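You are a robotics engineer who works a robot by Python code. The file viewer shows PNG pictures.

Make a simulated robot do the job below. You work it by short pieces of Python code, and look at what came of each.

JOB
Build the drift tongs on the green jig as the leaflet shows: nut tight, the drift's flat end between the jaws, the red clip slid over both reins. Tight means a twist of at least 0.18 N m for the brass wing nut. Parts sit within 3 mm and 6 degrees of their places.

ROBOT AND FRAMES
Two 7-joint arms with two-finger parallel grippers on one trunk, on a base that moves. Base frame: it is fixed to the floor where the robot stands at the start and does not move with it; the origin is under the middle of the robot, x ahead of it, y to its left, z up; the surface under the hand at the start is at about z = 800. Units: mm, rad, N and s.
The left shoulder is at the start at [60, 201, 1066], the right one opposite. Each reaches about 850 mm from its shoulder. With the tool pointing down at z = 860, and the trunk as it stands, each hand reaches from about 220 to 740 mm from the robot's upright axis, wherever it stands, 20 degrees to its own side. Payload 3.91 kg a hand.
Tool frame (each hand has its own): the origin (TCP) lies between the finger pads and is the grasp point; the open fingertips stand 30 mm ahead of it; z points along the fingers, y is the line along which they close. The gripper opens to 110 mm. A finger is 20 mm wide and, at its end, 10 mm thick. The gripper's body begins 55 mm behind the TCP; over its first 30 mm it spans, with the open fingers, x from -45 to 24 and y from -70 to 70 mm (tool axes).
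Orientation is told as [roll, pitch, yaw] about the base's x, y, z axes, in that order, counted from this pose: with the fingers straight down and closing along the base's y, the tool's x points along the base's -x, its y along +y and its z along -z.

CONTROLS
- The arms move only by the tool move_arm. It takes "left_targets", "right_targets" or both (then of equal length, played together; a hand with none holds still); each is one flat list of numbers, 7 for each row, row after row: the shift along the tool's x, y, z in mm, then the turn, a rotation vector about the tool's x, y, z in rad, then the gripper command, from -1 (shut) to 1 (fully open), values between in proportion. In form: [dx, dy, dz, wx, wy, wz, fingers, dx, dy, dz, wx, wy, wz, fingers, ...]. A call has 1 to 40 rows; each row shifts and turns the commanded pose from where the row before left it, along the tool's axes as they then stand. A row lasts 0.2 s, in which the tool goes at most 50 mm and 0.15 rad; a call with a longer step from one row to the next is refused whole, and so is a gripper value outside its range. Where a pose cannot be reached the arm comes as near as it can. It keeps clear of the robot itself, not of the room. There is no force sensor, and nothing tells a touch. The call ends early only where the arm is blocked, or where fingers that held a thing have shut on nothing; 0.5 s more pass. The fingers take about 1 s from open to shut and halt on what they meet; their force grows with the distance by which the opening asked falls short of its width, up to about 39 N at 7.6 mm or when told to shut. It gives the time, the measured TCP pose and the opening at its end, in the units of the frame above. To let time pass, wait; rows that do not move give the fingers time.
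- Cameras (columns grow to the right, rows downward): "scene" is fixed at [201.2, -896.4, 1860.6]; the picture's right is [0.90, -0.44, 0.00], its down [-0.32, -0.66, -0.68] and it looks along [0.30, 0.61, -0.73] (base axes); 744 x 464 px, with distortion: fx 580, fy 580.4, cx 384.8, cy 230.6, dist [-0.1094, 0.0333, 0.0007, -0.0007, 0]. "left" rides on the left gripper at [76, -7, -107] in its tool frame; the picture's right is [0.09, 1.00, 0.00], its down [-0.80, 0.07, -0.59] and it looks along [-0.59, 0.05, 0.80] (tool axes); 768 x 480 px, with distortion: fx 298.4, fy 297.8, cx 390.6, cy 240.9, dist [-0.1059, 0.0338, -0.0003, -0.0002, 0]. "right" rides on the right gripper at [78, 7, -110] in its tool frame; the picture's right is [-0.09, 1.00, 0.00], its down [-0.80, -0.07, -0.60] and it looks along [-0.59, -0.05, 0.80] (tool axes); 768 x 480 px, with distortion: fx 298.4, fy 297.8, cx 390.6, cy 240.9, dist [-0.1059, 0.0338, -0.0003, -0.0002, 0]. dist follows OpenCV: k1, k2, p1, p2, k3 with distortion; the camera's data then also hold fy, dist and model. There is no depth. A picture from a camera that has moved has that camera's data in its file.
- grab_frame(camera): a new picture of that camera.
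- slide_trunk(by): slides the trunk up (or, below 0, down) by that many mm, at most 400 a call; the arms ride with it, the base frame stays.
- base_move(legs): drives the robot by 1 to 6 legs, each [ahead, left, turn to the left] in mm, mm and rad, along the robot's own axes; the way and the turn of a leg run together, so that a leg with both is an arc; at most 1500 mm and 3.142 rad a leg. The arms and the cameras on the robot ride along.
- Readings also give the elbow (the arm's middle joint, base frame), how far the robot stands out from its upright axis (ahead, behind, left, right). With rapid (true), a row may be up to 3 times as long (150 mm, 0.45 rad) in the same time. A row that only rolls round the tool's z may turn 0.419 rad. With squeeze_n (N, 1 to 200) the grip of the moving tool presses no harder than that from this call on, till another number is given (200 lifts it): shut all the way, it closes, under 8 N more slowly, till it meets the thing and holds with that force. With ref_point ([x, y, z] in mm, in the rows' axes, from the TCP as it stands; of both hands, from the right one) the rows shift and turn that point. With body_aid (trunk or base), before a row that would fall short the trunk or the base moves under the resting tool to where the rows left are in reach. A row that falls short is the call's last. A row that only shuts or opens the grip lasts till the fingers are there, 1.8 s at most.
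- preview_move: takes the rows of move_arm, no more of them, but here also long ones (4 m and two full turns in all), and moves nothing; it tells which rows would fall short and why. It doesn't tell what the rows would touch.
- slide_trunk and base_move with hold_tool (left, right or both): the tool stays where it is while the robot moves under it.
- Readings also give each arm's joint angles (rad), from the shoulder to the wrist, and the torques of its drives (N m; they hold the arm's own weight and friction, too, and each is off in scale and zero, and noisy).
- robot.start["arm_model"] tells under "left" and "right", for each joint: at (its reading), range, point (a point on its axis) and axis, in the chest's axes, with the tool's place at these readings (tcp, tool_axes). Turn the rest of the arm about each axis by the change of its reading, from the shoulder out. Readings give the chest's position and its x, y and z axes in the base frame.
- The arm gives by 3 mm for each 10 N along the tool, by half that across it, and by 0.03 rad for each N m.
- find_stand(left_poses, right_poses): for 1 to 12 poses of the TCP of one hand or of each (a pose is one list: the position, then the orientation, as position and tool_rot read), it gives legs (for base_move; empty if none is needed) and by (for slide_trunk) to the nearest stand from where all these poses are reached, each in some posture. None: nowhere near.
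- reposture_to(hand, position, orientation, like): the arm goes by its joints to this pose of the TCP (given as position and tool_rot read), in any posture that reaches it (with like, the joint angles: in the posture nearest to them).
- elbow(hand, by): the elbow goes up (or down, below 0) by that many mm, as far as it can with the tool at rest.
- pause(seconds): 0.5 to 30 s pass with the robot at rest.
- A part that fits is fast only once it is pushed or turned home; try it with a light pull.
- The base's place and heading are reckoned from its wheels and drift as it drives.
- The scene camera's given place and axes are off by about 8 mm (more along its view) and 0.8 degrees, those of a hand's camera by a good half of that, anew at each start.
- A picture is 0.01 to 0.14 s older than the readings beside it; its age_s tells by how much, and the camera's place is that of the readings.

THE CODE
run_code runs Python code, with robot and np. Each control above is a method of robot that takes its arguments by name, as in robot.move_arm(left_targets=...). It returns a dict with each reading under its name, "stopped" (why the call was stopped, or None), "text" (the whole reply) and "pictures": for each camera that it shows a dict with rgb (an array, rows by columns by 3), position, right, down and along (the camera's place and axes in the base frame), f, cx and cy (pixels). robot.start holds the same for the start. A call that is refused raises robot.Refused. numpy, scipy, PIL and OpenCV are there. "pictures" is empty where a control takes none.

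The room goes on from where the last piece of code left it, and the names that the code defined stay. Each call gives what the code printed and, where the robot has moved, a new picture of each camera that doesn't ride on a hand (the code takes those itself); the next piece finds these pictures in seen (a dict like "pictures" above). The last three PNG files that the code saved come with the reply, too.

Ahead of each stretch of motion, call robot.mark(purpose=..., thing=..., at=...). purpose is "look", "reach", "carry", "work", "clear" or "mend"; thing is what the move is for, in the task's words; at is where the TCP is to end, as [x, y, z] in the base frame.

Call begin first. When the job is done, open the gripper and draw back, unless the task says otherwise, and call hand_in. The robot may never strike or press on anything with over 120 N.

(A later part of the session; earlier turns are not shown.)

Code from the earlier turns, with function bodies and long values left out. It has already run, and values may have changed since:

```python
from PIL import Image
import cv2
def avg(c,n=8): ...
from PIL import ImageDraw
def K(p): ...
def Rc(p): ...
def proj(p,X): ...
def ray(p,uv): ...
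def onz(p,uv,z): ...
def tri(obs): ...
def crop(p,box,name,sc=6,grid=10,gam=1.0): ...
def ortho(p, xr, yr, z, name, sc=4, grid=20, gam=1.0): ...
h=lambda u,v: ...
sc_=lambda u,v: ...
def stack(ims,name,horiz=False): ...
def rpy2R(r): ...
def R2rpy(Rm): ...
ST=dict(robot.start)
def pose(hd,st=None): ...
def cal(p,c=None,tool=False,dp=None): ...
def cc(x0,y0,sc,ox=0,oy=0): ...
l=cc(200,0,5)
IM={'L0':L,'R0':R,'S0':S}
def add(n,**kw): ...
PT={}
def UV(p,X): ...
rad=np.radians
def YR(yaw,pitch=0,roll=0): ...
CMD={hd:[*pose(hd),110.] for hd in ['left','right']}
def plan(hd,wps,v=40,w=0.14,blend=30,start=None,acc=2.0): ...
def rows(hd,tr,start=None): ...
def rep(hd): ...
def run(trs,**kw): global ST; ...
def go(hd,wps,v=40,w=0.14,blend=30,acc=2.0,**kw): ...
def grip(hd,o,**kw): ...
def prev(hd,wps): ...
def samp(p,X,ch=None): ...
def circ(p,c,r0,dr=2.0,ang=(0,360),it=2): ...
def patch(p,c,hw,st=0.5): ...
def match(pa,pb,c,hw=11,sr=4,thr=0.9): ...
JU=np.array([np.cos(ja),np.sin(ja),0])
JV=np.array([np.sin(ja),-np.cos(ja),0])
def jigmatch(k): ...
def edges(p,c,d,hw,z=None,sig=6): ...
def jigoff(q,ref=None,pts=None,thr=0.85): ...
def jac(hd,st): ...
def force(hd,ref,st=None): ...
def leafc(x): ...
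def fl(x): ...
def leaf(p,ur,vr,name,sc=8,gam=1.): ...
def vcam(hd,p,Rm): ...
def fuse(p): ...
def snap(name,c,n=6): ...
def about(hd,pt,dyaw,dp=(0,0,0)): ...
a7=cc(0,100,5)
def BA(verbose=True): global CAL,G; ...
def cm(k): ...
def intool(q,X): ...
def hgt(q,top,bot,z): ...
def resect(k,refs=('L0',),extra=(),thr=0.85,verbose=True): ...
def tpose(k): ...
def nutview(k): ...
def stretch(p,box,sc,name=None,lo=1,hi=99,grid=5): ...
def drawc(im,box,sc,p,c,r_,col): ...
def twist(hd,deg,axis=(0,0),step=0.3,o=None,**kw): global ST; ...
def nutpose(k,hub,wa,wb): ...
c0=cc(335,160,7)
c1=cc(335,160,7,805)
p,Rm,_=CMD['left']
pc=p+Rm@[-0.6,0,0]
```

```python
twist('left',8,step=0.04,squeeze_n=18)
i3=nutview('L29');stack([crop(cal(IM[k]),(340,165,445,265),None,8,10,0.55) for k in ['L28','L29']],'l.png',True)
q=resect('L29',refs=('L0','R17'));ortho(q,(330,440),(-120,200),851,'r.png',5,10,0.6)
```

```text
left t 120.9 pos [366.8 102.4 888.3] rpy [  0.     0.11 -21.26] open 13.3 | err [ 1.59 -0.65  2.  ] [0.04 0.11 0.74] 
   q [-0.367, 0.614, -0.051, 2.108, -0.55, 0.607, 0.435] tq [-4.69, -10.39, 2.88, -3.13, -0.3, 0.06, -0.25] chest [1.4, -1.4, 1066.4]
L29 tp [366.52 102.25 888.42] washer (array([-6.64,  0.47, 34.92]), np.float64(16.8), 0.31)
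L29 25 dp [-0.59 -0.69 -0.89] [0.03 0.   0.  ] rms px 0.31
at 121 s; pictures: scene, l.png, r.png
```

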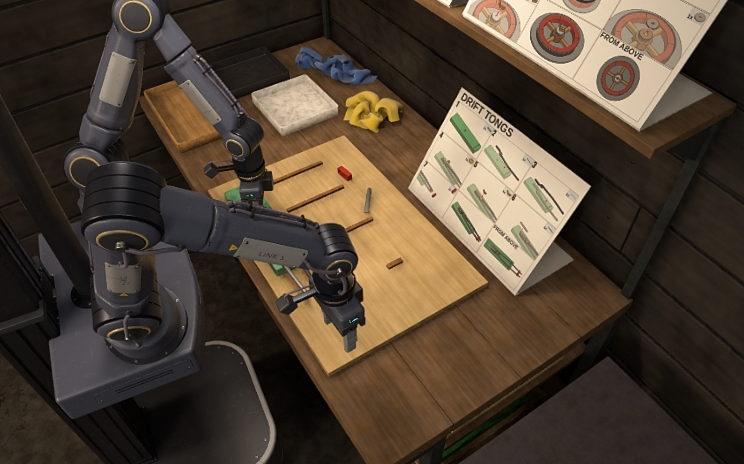

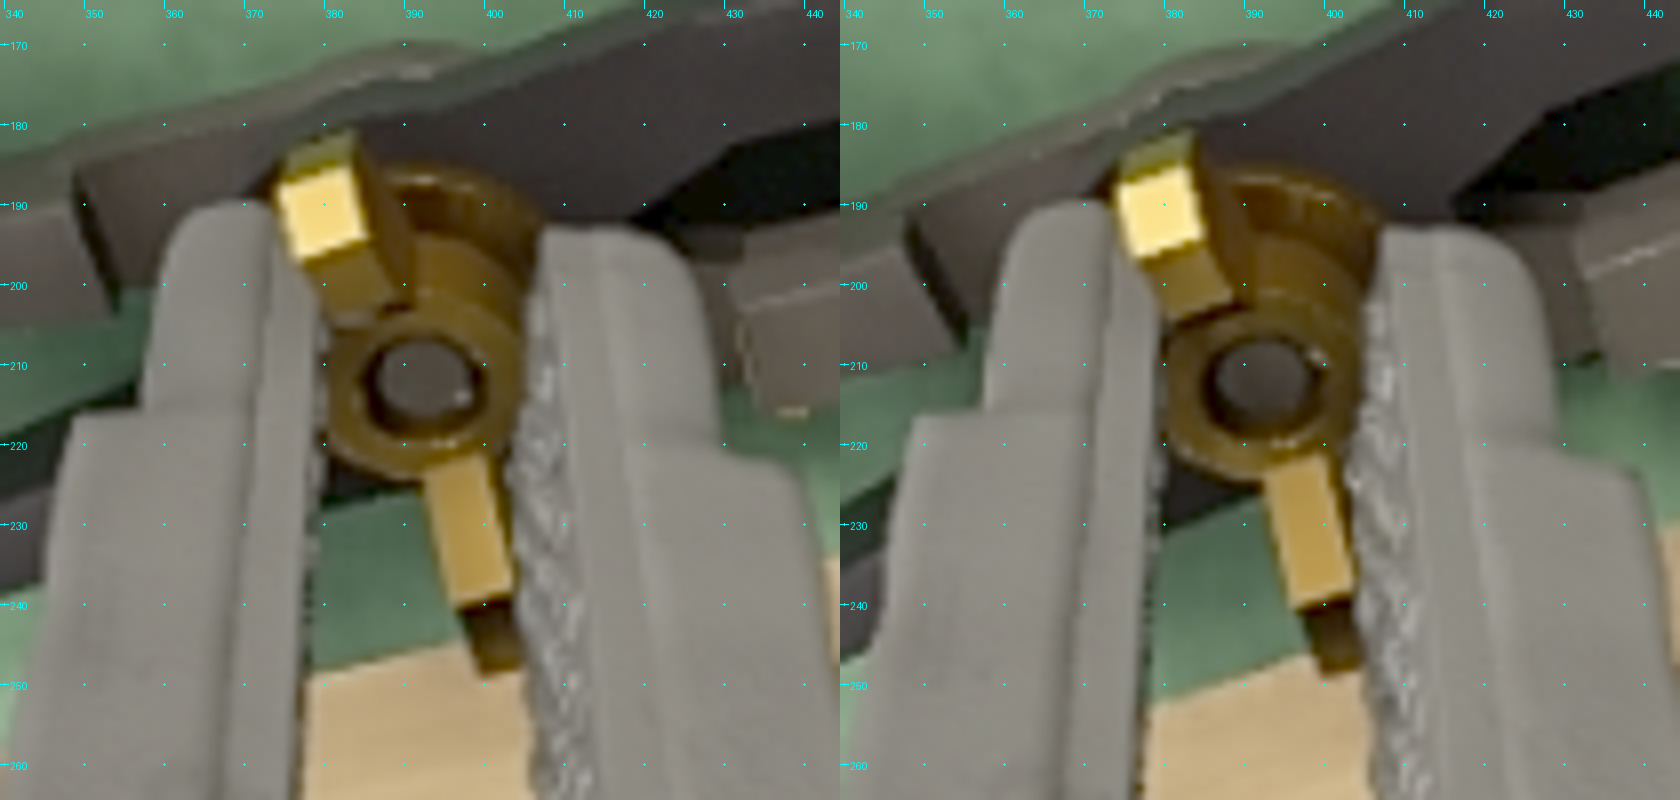

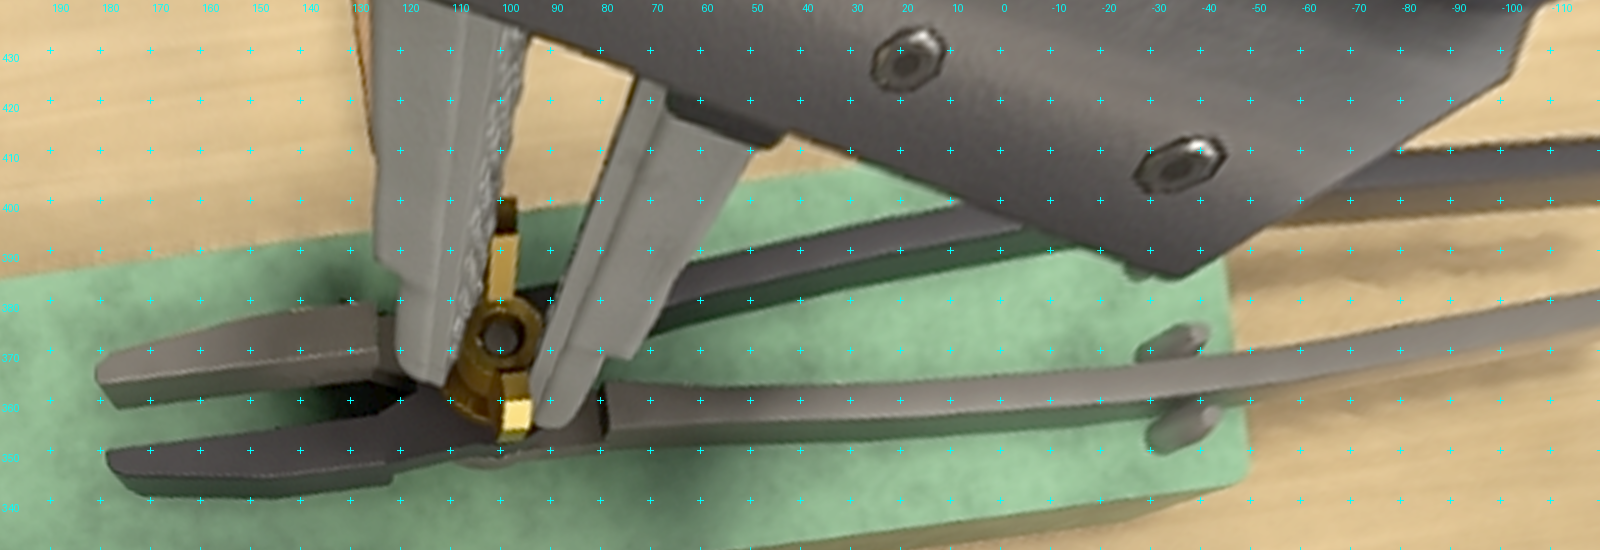

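```python
twist('left',11,step=0.05)
i3=nutview('L30');stack([crop(cal(IM[k]),(340,165,445,265),None,8,10,0.55) for k in ['L29','L30']],'l.png',True)
q=resect('L30',refs=('L0','R17'));ortho(q,(330,440),(-120,200),851,'r.png',5,10,0.6)
```

```text
left t 122.2 pos [366.8 102.5 888.3] rpy [  0.23  -0.17 -32.37] open 13.9 | err [ 1.59 -0.55  2.  ] [ 0.1  -0.27  0.63] 
   q [-0.332, 0.613, -0.009, 2.112, -0.595, 0.614, 0.283] tq [-5.48, -9.7, 3.24, -2.66, -0.31, 0.14, -0.4] chest [1.4, -1.4, 1066.4]
L30 tp [366.15 102.04 887.38] washer (array([-0.25,  1.97, 33.88]), np.float64(11.1), 0.25)
L30 24 dp [-0.16 -0.29  0.09] [-0.02  0.02 -0.02] rms px 0.34
at 122 s; pictures: scene, l.png, r.png
```

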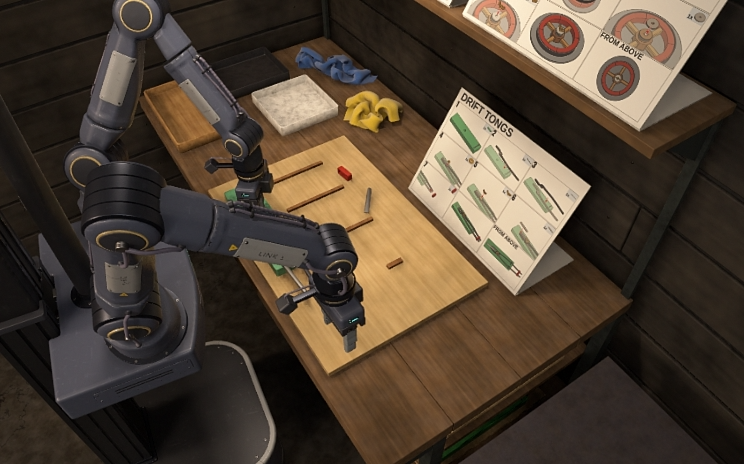

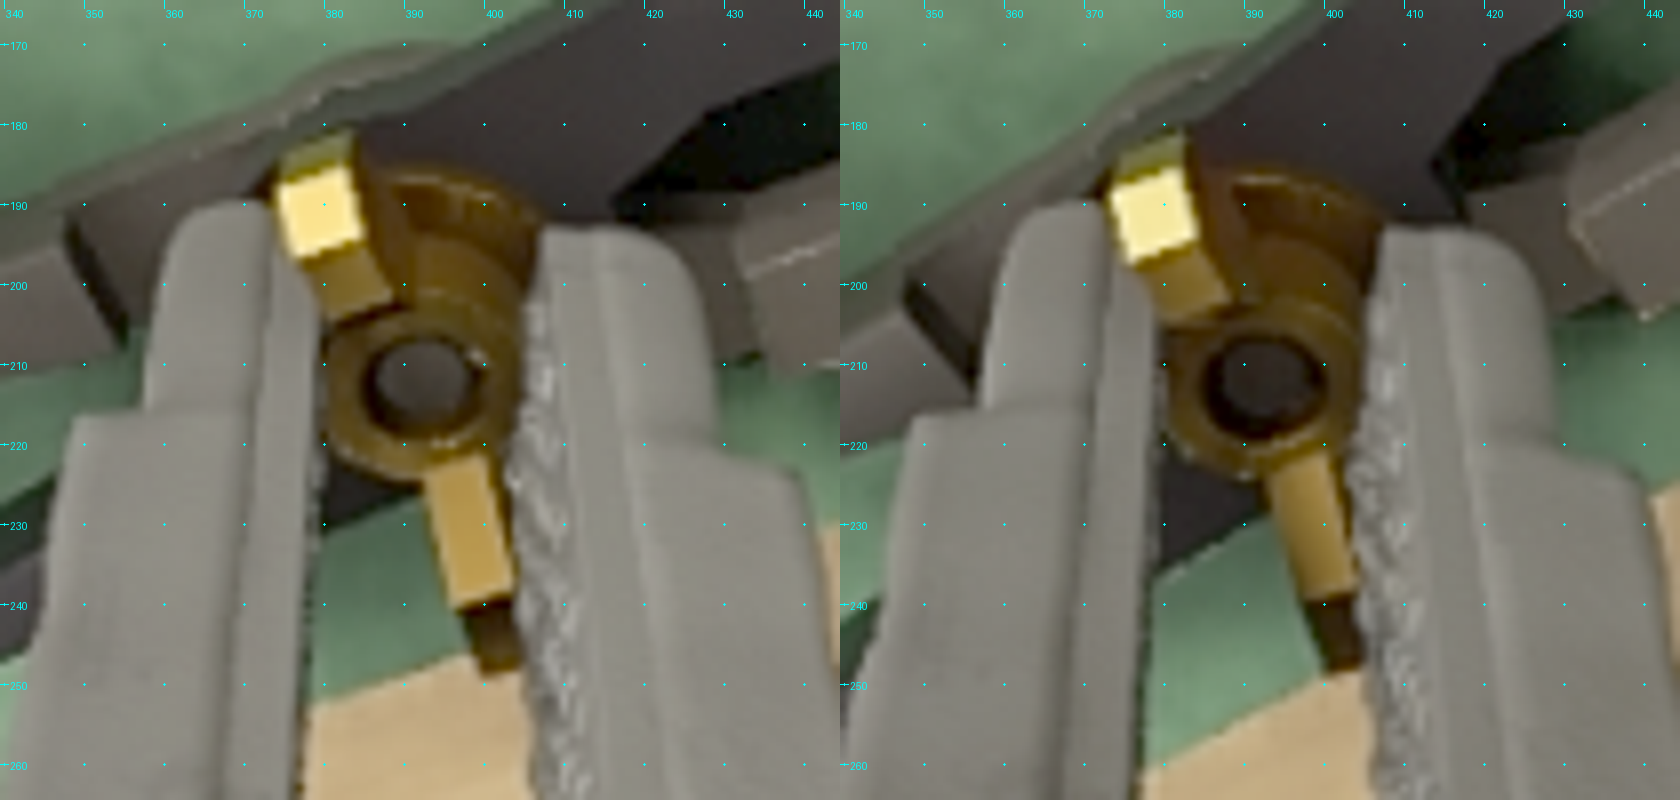

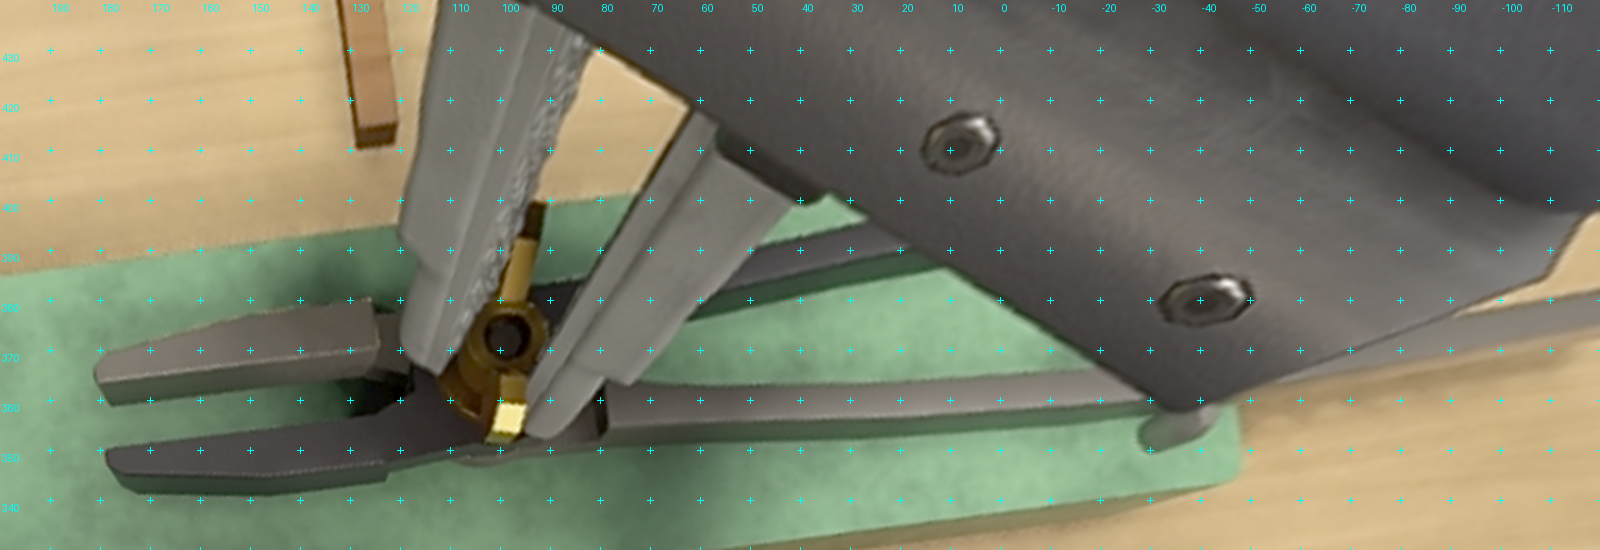

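```python
robot.mark(purpose='clear',thing='brass wing nut',at=[365.5,102.5,925])
grip('left',36)
L31=snap('L31','left',10);L31=resect('L31',refs=('L0','R17'))
H0=PT['hole'].copy()
def J(X): d=np.array(X)-H0; return np.array([d@JU,d@JV,X[2]])
def W(a,b,z): X=H0+a*JU+b*JV; X[2]=z; return X
def orthoJ(p,ar,br,z,name,sc=8,grid=10,gam=0.6,O=None,U=None,V=None):
    O=H0 if O is None else O;U=JU if U is None else U;V=JV if V is None else V
    A=ar[1]-(np.arange(int((ar[1]-ar[0])*sc))+.5)/sc;B=br[1]-(np.arange(int((br[1]-br[0])*sc))+.5)/sc
    A,B=np.meshgrid(A,B);X=O+A[...,None]*U+B[...,None]*V
    if z is not None: X[...,2]=z
    uv=proj(p,X).astype(np.float32)
    im=Image.fromarray(cv2.remap((255*(p['rgbf']/255.)**gam).astype(np.uint8),uv[...,0],uv[...,1],cv2.INTER_CUBIC));d=ImageDraw.Draw(im)
    for a_ in np.arange(np.ceil(ar[0]/grid)*grid,ar[1],grid):
        u_=(ar[1]-a_)*sc;d.text((u_+2,2),'%d'%a_,fill='cyan')
        for b_ in np.arange(np.ceil(br[0]/grid)*grid,br[1],grid):
            v_=(br[1]-b_)*sc;d.line([u_-3,v_,u_+3,v_],fill='cyan');d.line([u_,v_-3,u_,v_+3],fill='cyan');d.text((2,v_+2),'%d'%b_,fill='cyan')
    if name:im.save(name)
    return im
stack([orthoJ(L31,(-30,150),(-45,45),838.3,None),orthoJ(L31,(-30,150),(-25,25),851,None)],'l.png')
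e8=cc(450,140,10);e1=cc(530,195,6)
A=tri([(cm('L8'),e8(220,120)),(cm('L1'),e1(74,474)),(cm('L7'),a7(1415,340)),(cm('L0'),l(610,1171))]);B=tri([(cm('L8'),e8(82,266)),(cm('L1'),e1(118,510)),(cm('L7'),a7(1392,385)),(cm('L0'),l(590,1196))]);print(A,B)
U=np.array([np.cos(rad(59)),np.sin(rad(59)),0]);V=np.array([U[1],-U[0],0]);O=(A[0]+B[0])/2
stack([orthoJ(cm(k),(-15,100),(-15,15),819.3,None,10,10,0.8,O,U,V) for k in ['L0','L1','L8','L9']],'r.png')
```

```text
left t 123.0 pos [366.6 102.4 888.2] rpy [  0.23   0.   -33.  ] open 35.9 | err [ 1.39 -0.65  1.9 ] [ 0.19 -0.12 -0.  ] 
   q [-0.33, 0.613, -0.005, 2.112, -0.597, 0.616, 0.274] tq [-5.21, -11.81, 3.15, -3.2, 0.02, 0.02, -0.05] chest [1.4, -1.4, 1066.3]
L31 24 dp [ 0.   -0.51 -0.47] [-0.08  0.04  0.02] rms px 0.25
(array([610.54,  29.91, 818.82]), [array([0.9, 0.5]), array([-0.4, -0.7]), array([-0.2,  0.1]), array([-0.5,  0.1])]) (array([620.5 ,  23.9 , 819.44]), [array([0.4, 0.3]), array([-0.5, -0.6]), array([-0.4, -0.1]), array([-0.1,  0.3])])
at 123 s; pictures: scene, l.png, r.png
```

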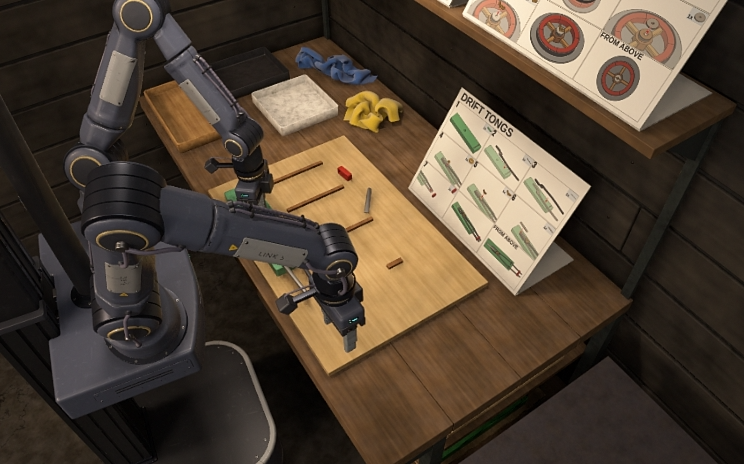

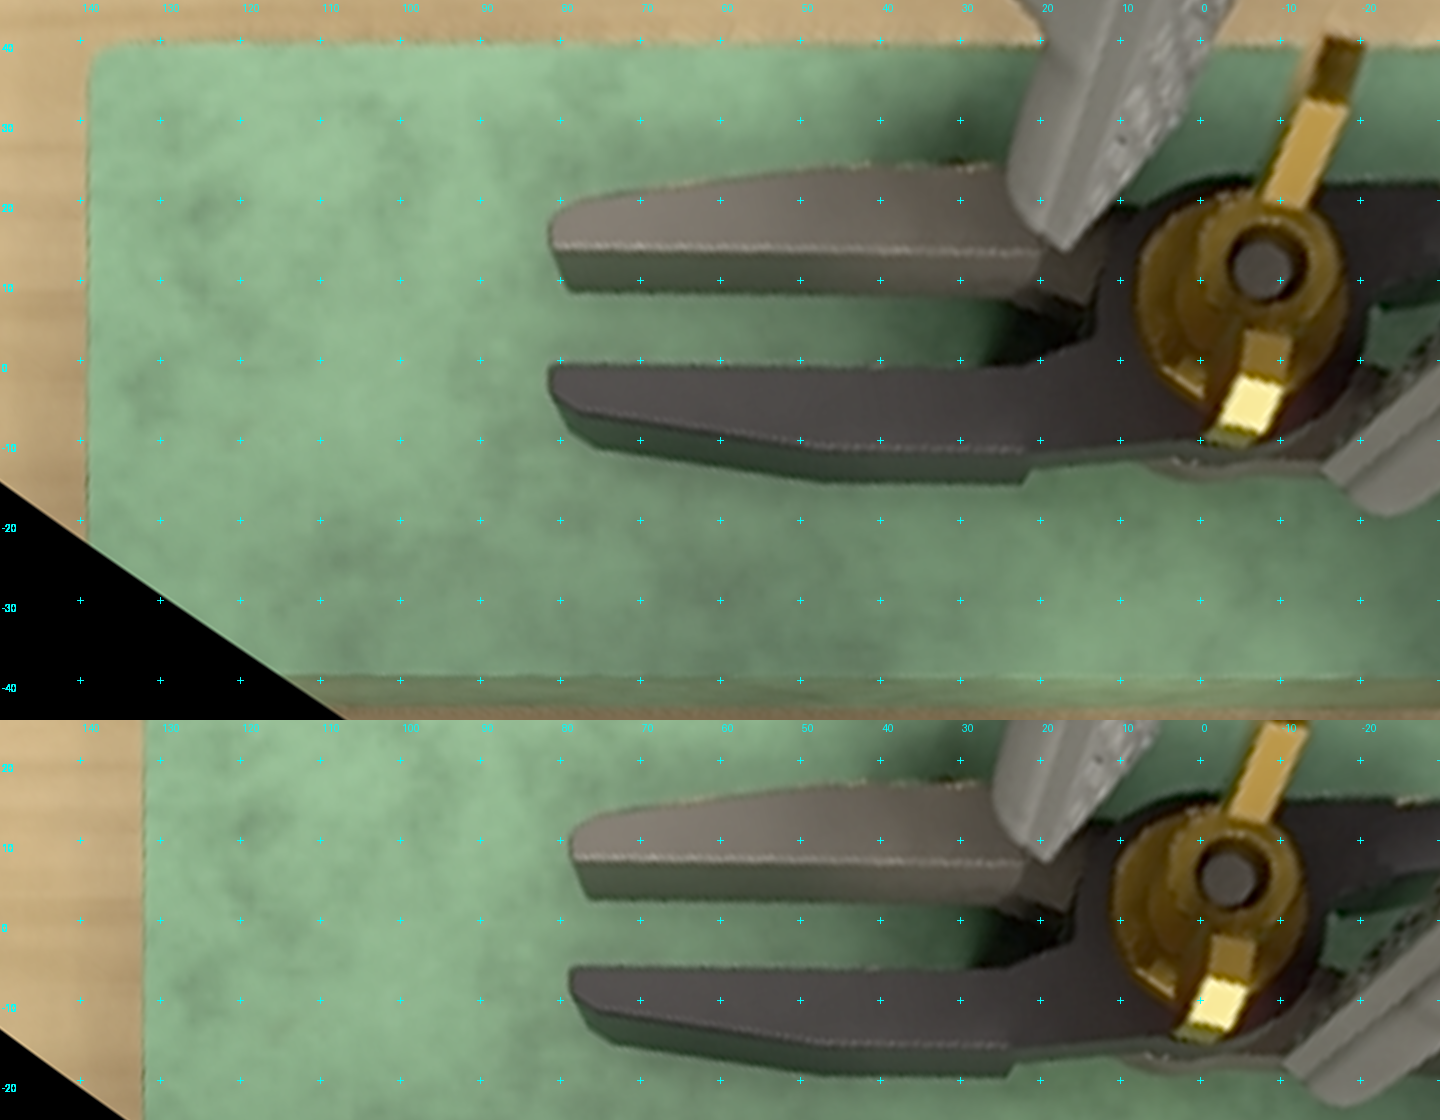

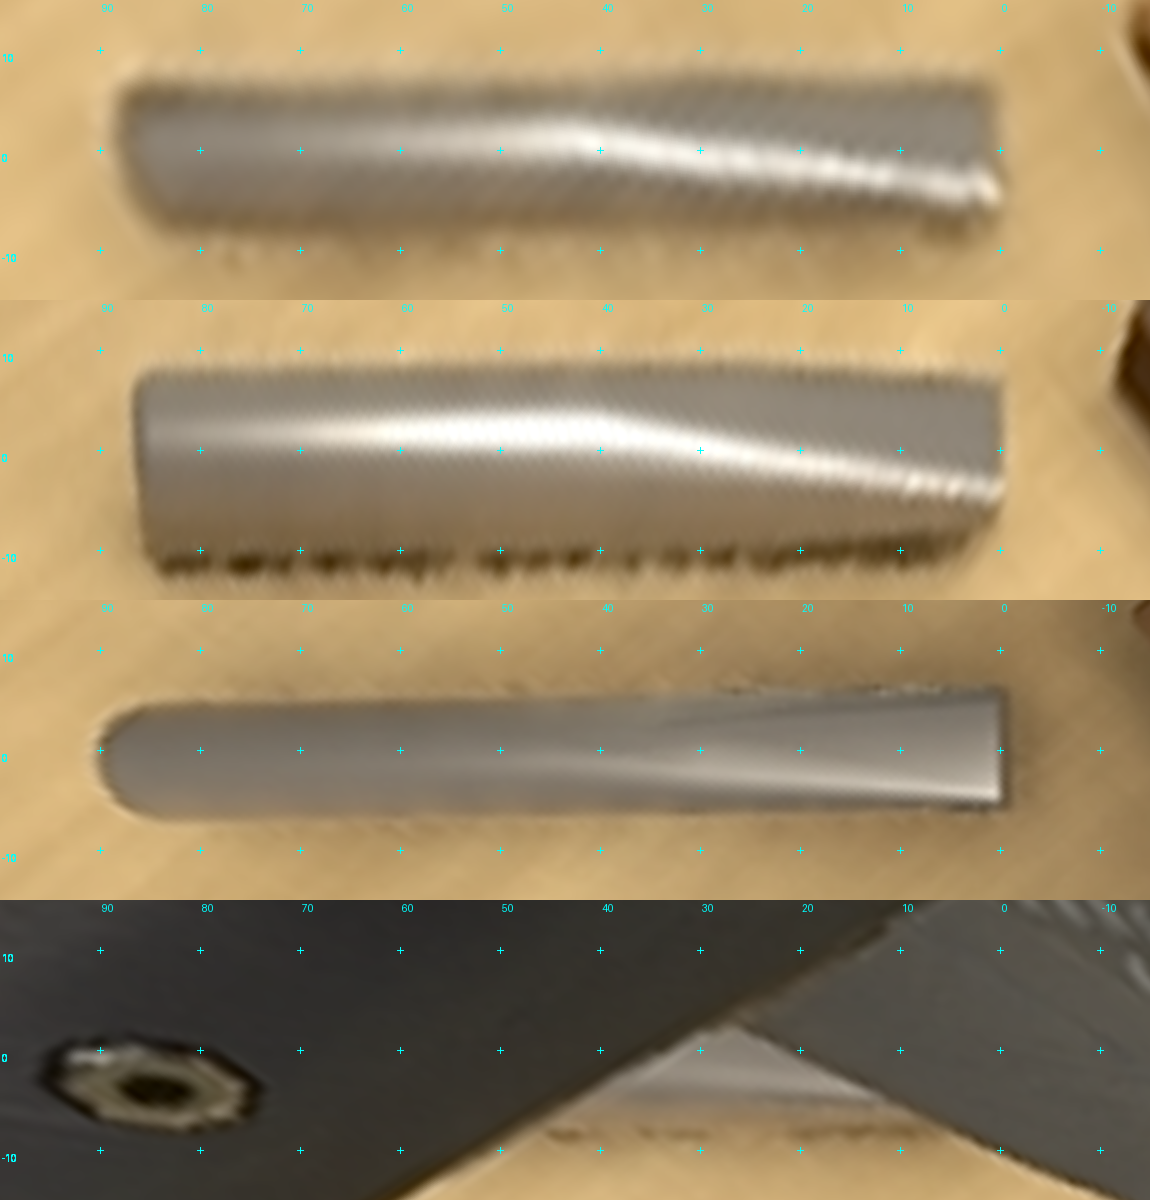

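```python
robot.mark(purpose='reach',thing='drift',at=[644.7,77,846.5])
p=CMD['left'][0]
go('left',[([p[0],p[1],930],None,None),([644.7,77,905],YR(59.8),26),([644.7,77,862],None,None)],v=34,w=0.148,blend=18,squeeze_n=20)
L32=snap('L32','left',10);T=cal(IM['L32'],tool=True)
crop(L32,(0,0,768,310),'l.png',2,50,0.8)
EX,EY=np.array([1.,0,0]),np.array([0,1.,0]);Z3=np.zeros(3)
def driftmeas(k,zc=None,xs=(52,45,35,25,15,5,-5,-15,-22)):
    T=cal(IM[k],tool=True);z=IM[k]['tp'][2]-819.3 if zc is None else zc
    o=np.array([[x,*edges(T,[x,0,z],EY,8.5)] for x in xs]);print(np.c_[o[:,0],o[:,1:].mean(1),o[:,2]-o[:,1]].T)
    return orthoJ(T,(-40,75),(-18,18),z,None,12,5,0.8,Z3,EX,EY)
driftmeas('L32').save('r.png')
```

```text
left t 126.7 pos [645.   74.9 864.7] rpy [ 0.   -0.23 59.76] open 25.7 | err [ 0.3 -2.1  2.7] [ 0.2  -0.12 -0.04] 
   q [-0.305, 1.253, -0.267, 0.829, -0.101, 1.143, 1.299] tq [-8.8, -21.78, 1.63, -5.88, -0.03, -0.16, -0.03] chest [2.1, -1.3, 1066.1]
[[ 52.    45.    35.    25.    15.     5.    -5.   -15.   -22.  ]
 [  1.53   1.53   1.55   1.73  -0.8    0.8    0.63   1.1    0.9 ]
 [  9.05   7.95   6.3    4.85   8.6   11.5    9.85  12.2   11.8 ]]
at 127 s; pictures: scene, l.png, r.png
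```

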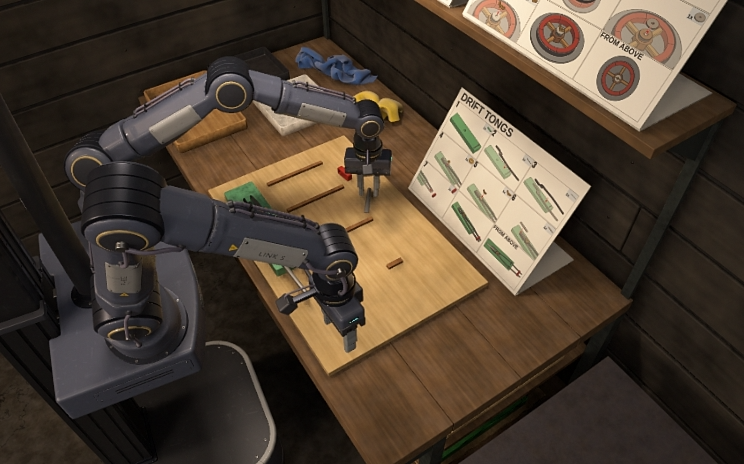

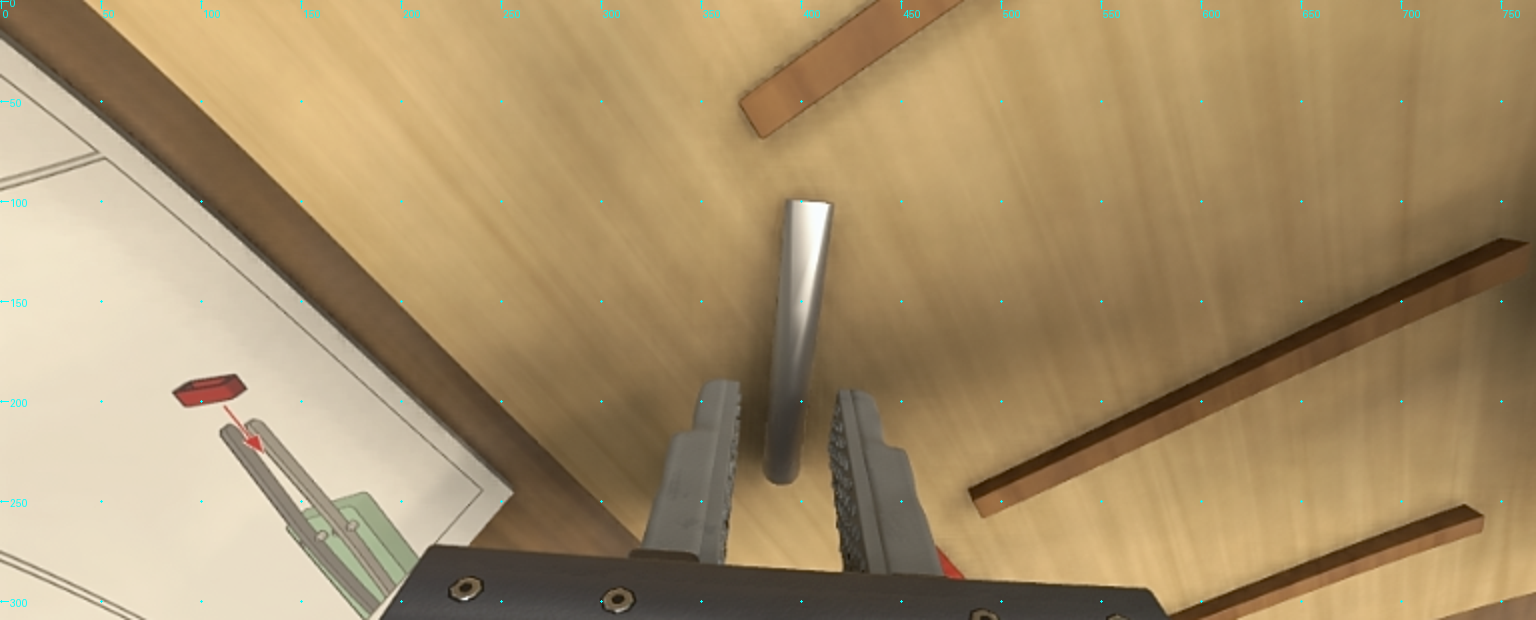

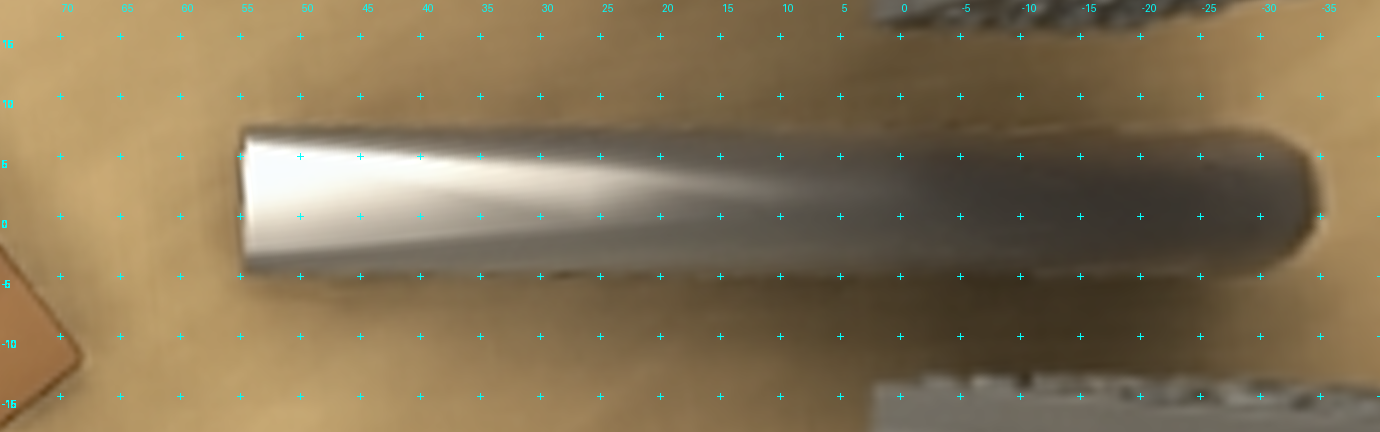

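```python
print(IM['L32']['tp'])
p,Rm,_=CMD['left'];p=p+Rm@[-2.3,1.2,0];p[2]=844.7;ref=ST
go('left',[(p,None,20)],v=9);force('left',ref)
L33=snap('L33','left',10);print(L33['tp'])
driftmeas('L33').save('r.png')
```

```text
[643.84  75.11 864.15]
left t 127.9 pos [645.5  76.7 844.7] rpy [ 0.11 -0.23 59.76] open 19.8 | err [ 0.68 -2.89  0.  ] [ 0.26 -0.02 -0.04] 
   q [-0.291, 1.285, -0.267, 0.819, -0.101, 1.121, 1.295] tq [-8.41, -20.9, 1.52, -6.23, 0.02, -0.11, -0.09] chest [2.2, -1.3, 1066.1]
   F on hand ~ [-0.09  0.04  0.87] dtq [ 0.39  0.88 -0.11 -0.35  0.05  0.05 -0.06]
[645.3   76.76 845.96]
[[ 52.    45.    35.    25.    15.     5.    -5.   -15.   -22.  ]
 [  1.25   1.28   1.3   -0.67  -1.02   1.55   1.05   0.68   0.63]
 [  8.7    7.55   6.     8.95   8.45  11.1   12.3   11.65  11.55]]
at 128 s; pictures: scene, r.png
```

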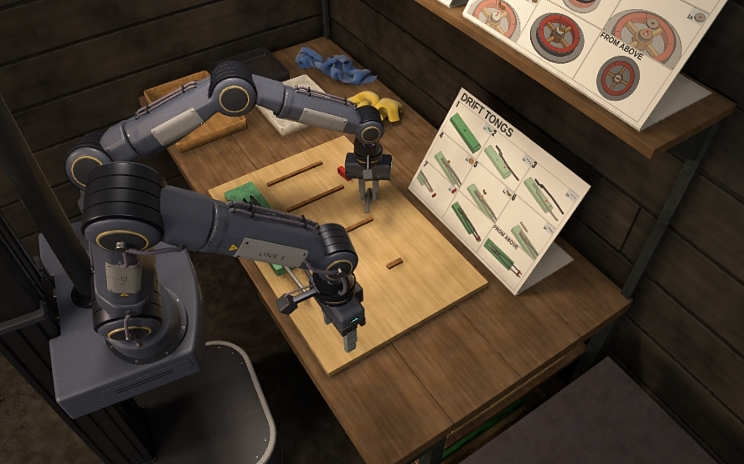

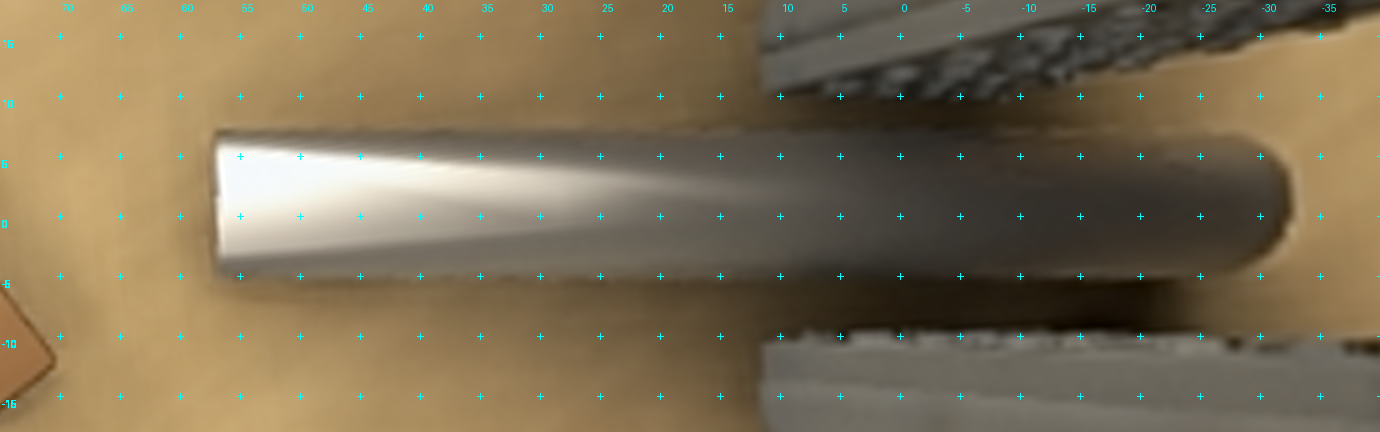

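```python
p,Rm,o=CMD['left'];p=p+Rm@[-0.3,0.9,0]+[0,0,0.4]
run({'left':[(p,Rm,o)]})
L34=snap('L34','left',10);print(L34['tp'])
driftmeas('L34').save('r.png')
```

```text
left t 128.4 pos [645.9  78.8 847.5] rpy [ 0.11 -0.23 59.76] open 19.8 | err [ 1.71 -1.5   2.4 ] [ 0.26 -0.02 -0.04] 
   q [-0.29, 1.281, -0.267, 0.824, -0.101, 1.119, 1.293] tq [-8.4, -21.45, 1.25, -5.57, 0.03, -0.1, -0.03] chest [2.1, -1.3, 1066.1]
[645.5   78.31 846.51]
[[ 52.    45.    35.    25.    15.     5.    -5.   -15.   -22.  ]
 [  0.6    0.6    0.7   -1.25  -1.25   0.9    0.5   -0.12   0.25]
 [  8.6    7.5    6.     8.7    7.4   11.3   12.2   11.25  12.  ]]
at 128 s; pictures: scene, r.png
```

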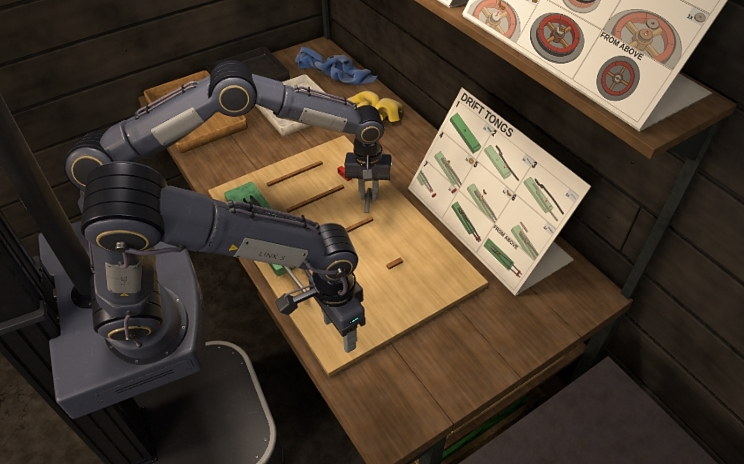

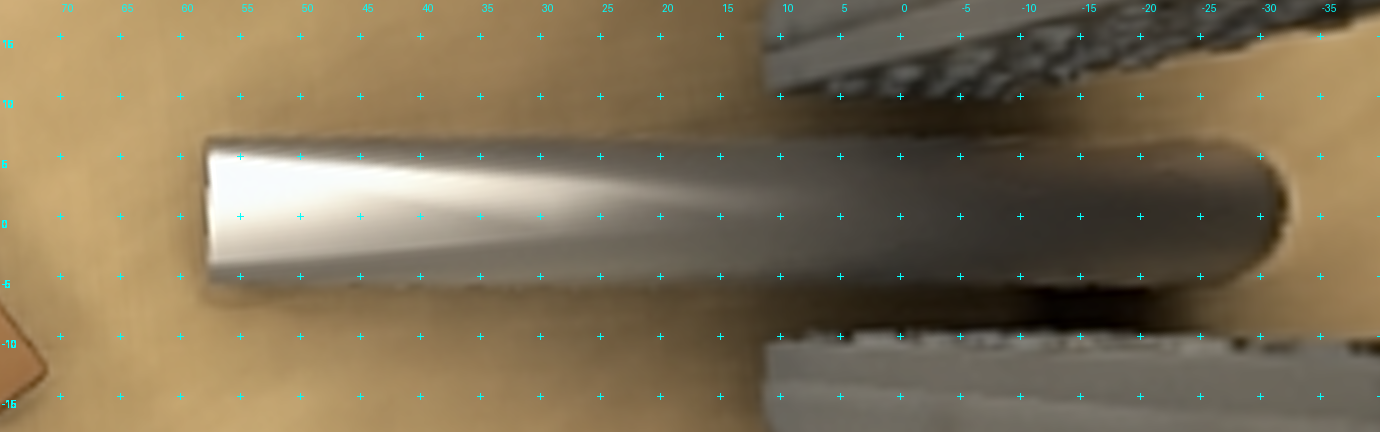

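```python
grip('left',0,squeeze_n=20)
L35=snap('L35','left',10);print(L35['tp'])
stack([driftmeas('L34'),driftmeas('L35')],'r.png')
stack([leaf(cm('R6'),(275,415),(25,65),None,12),leaf(cm('L8'),(275,415),(25,65),None,12),leaf(cm('L9'),(275,415),(25,65),None,12)],'l.png')
leaf(cm('L32'),(0,140),(0,100),'s.png',10)
```

```text
left t 129.7 pos [645.8  78.3 847.8] rpy [ 0.   -0.34 59.76] open 11.5 | err [ 1.61 -2.    2.7 ] [ 0.3  -0.17 -0.04] 
   q [-0.291, 1.279, -0.267, 0.827, -0.101, 1.115, 1.295] tq [-8.83, -21.26, 1.26, -6.21, -0.04, -0.02, 0.01] chest [2.2, -1.3, 1066.0]
[646.14  78.2  847.38]
[[ 52.    45.    35.    25.    15.     5.    -5.   -15.   -22.  ]
 [  0.6    0.6    0.7   -1.25  -1.25   0.9    0.5   -0.12   0.25]
 [  8.6    7.5    6.     8.7    7.4   11.3   12.2   11.25  12.  ]]
[[ 52.    45.    35.    25.    15.     5.    -5.   -15.   -22.  ]
 [  0.48   0.5    0.55  -1.32  -1.82   0.78   0.48   1.13   1.7 ]
 [  8.65   7.5    6.     8.65   8.35  14.25  11.55  12.25  12.7 ]]
at 130 s; pictures: scene, r.png, l.png, s.png
```

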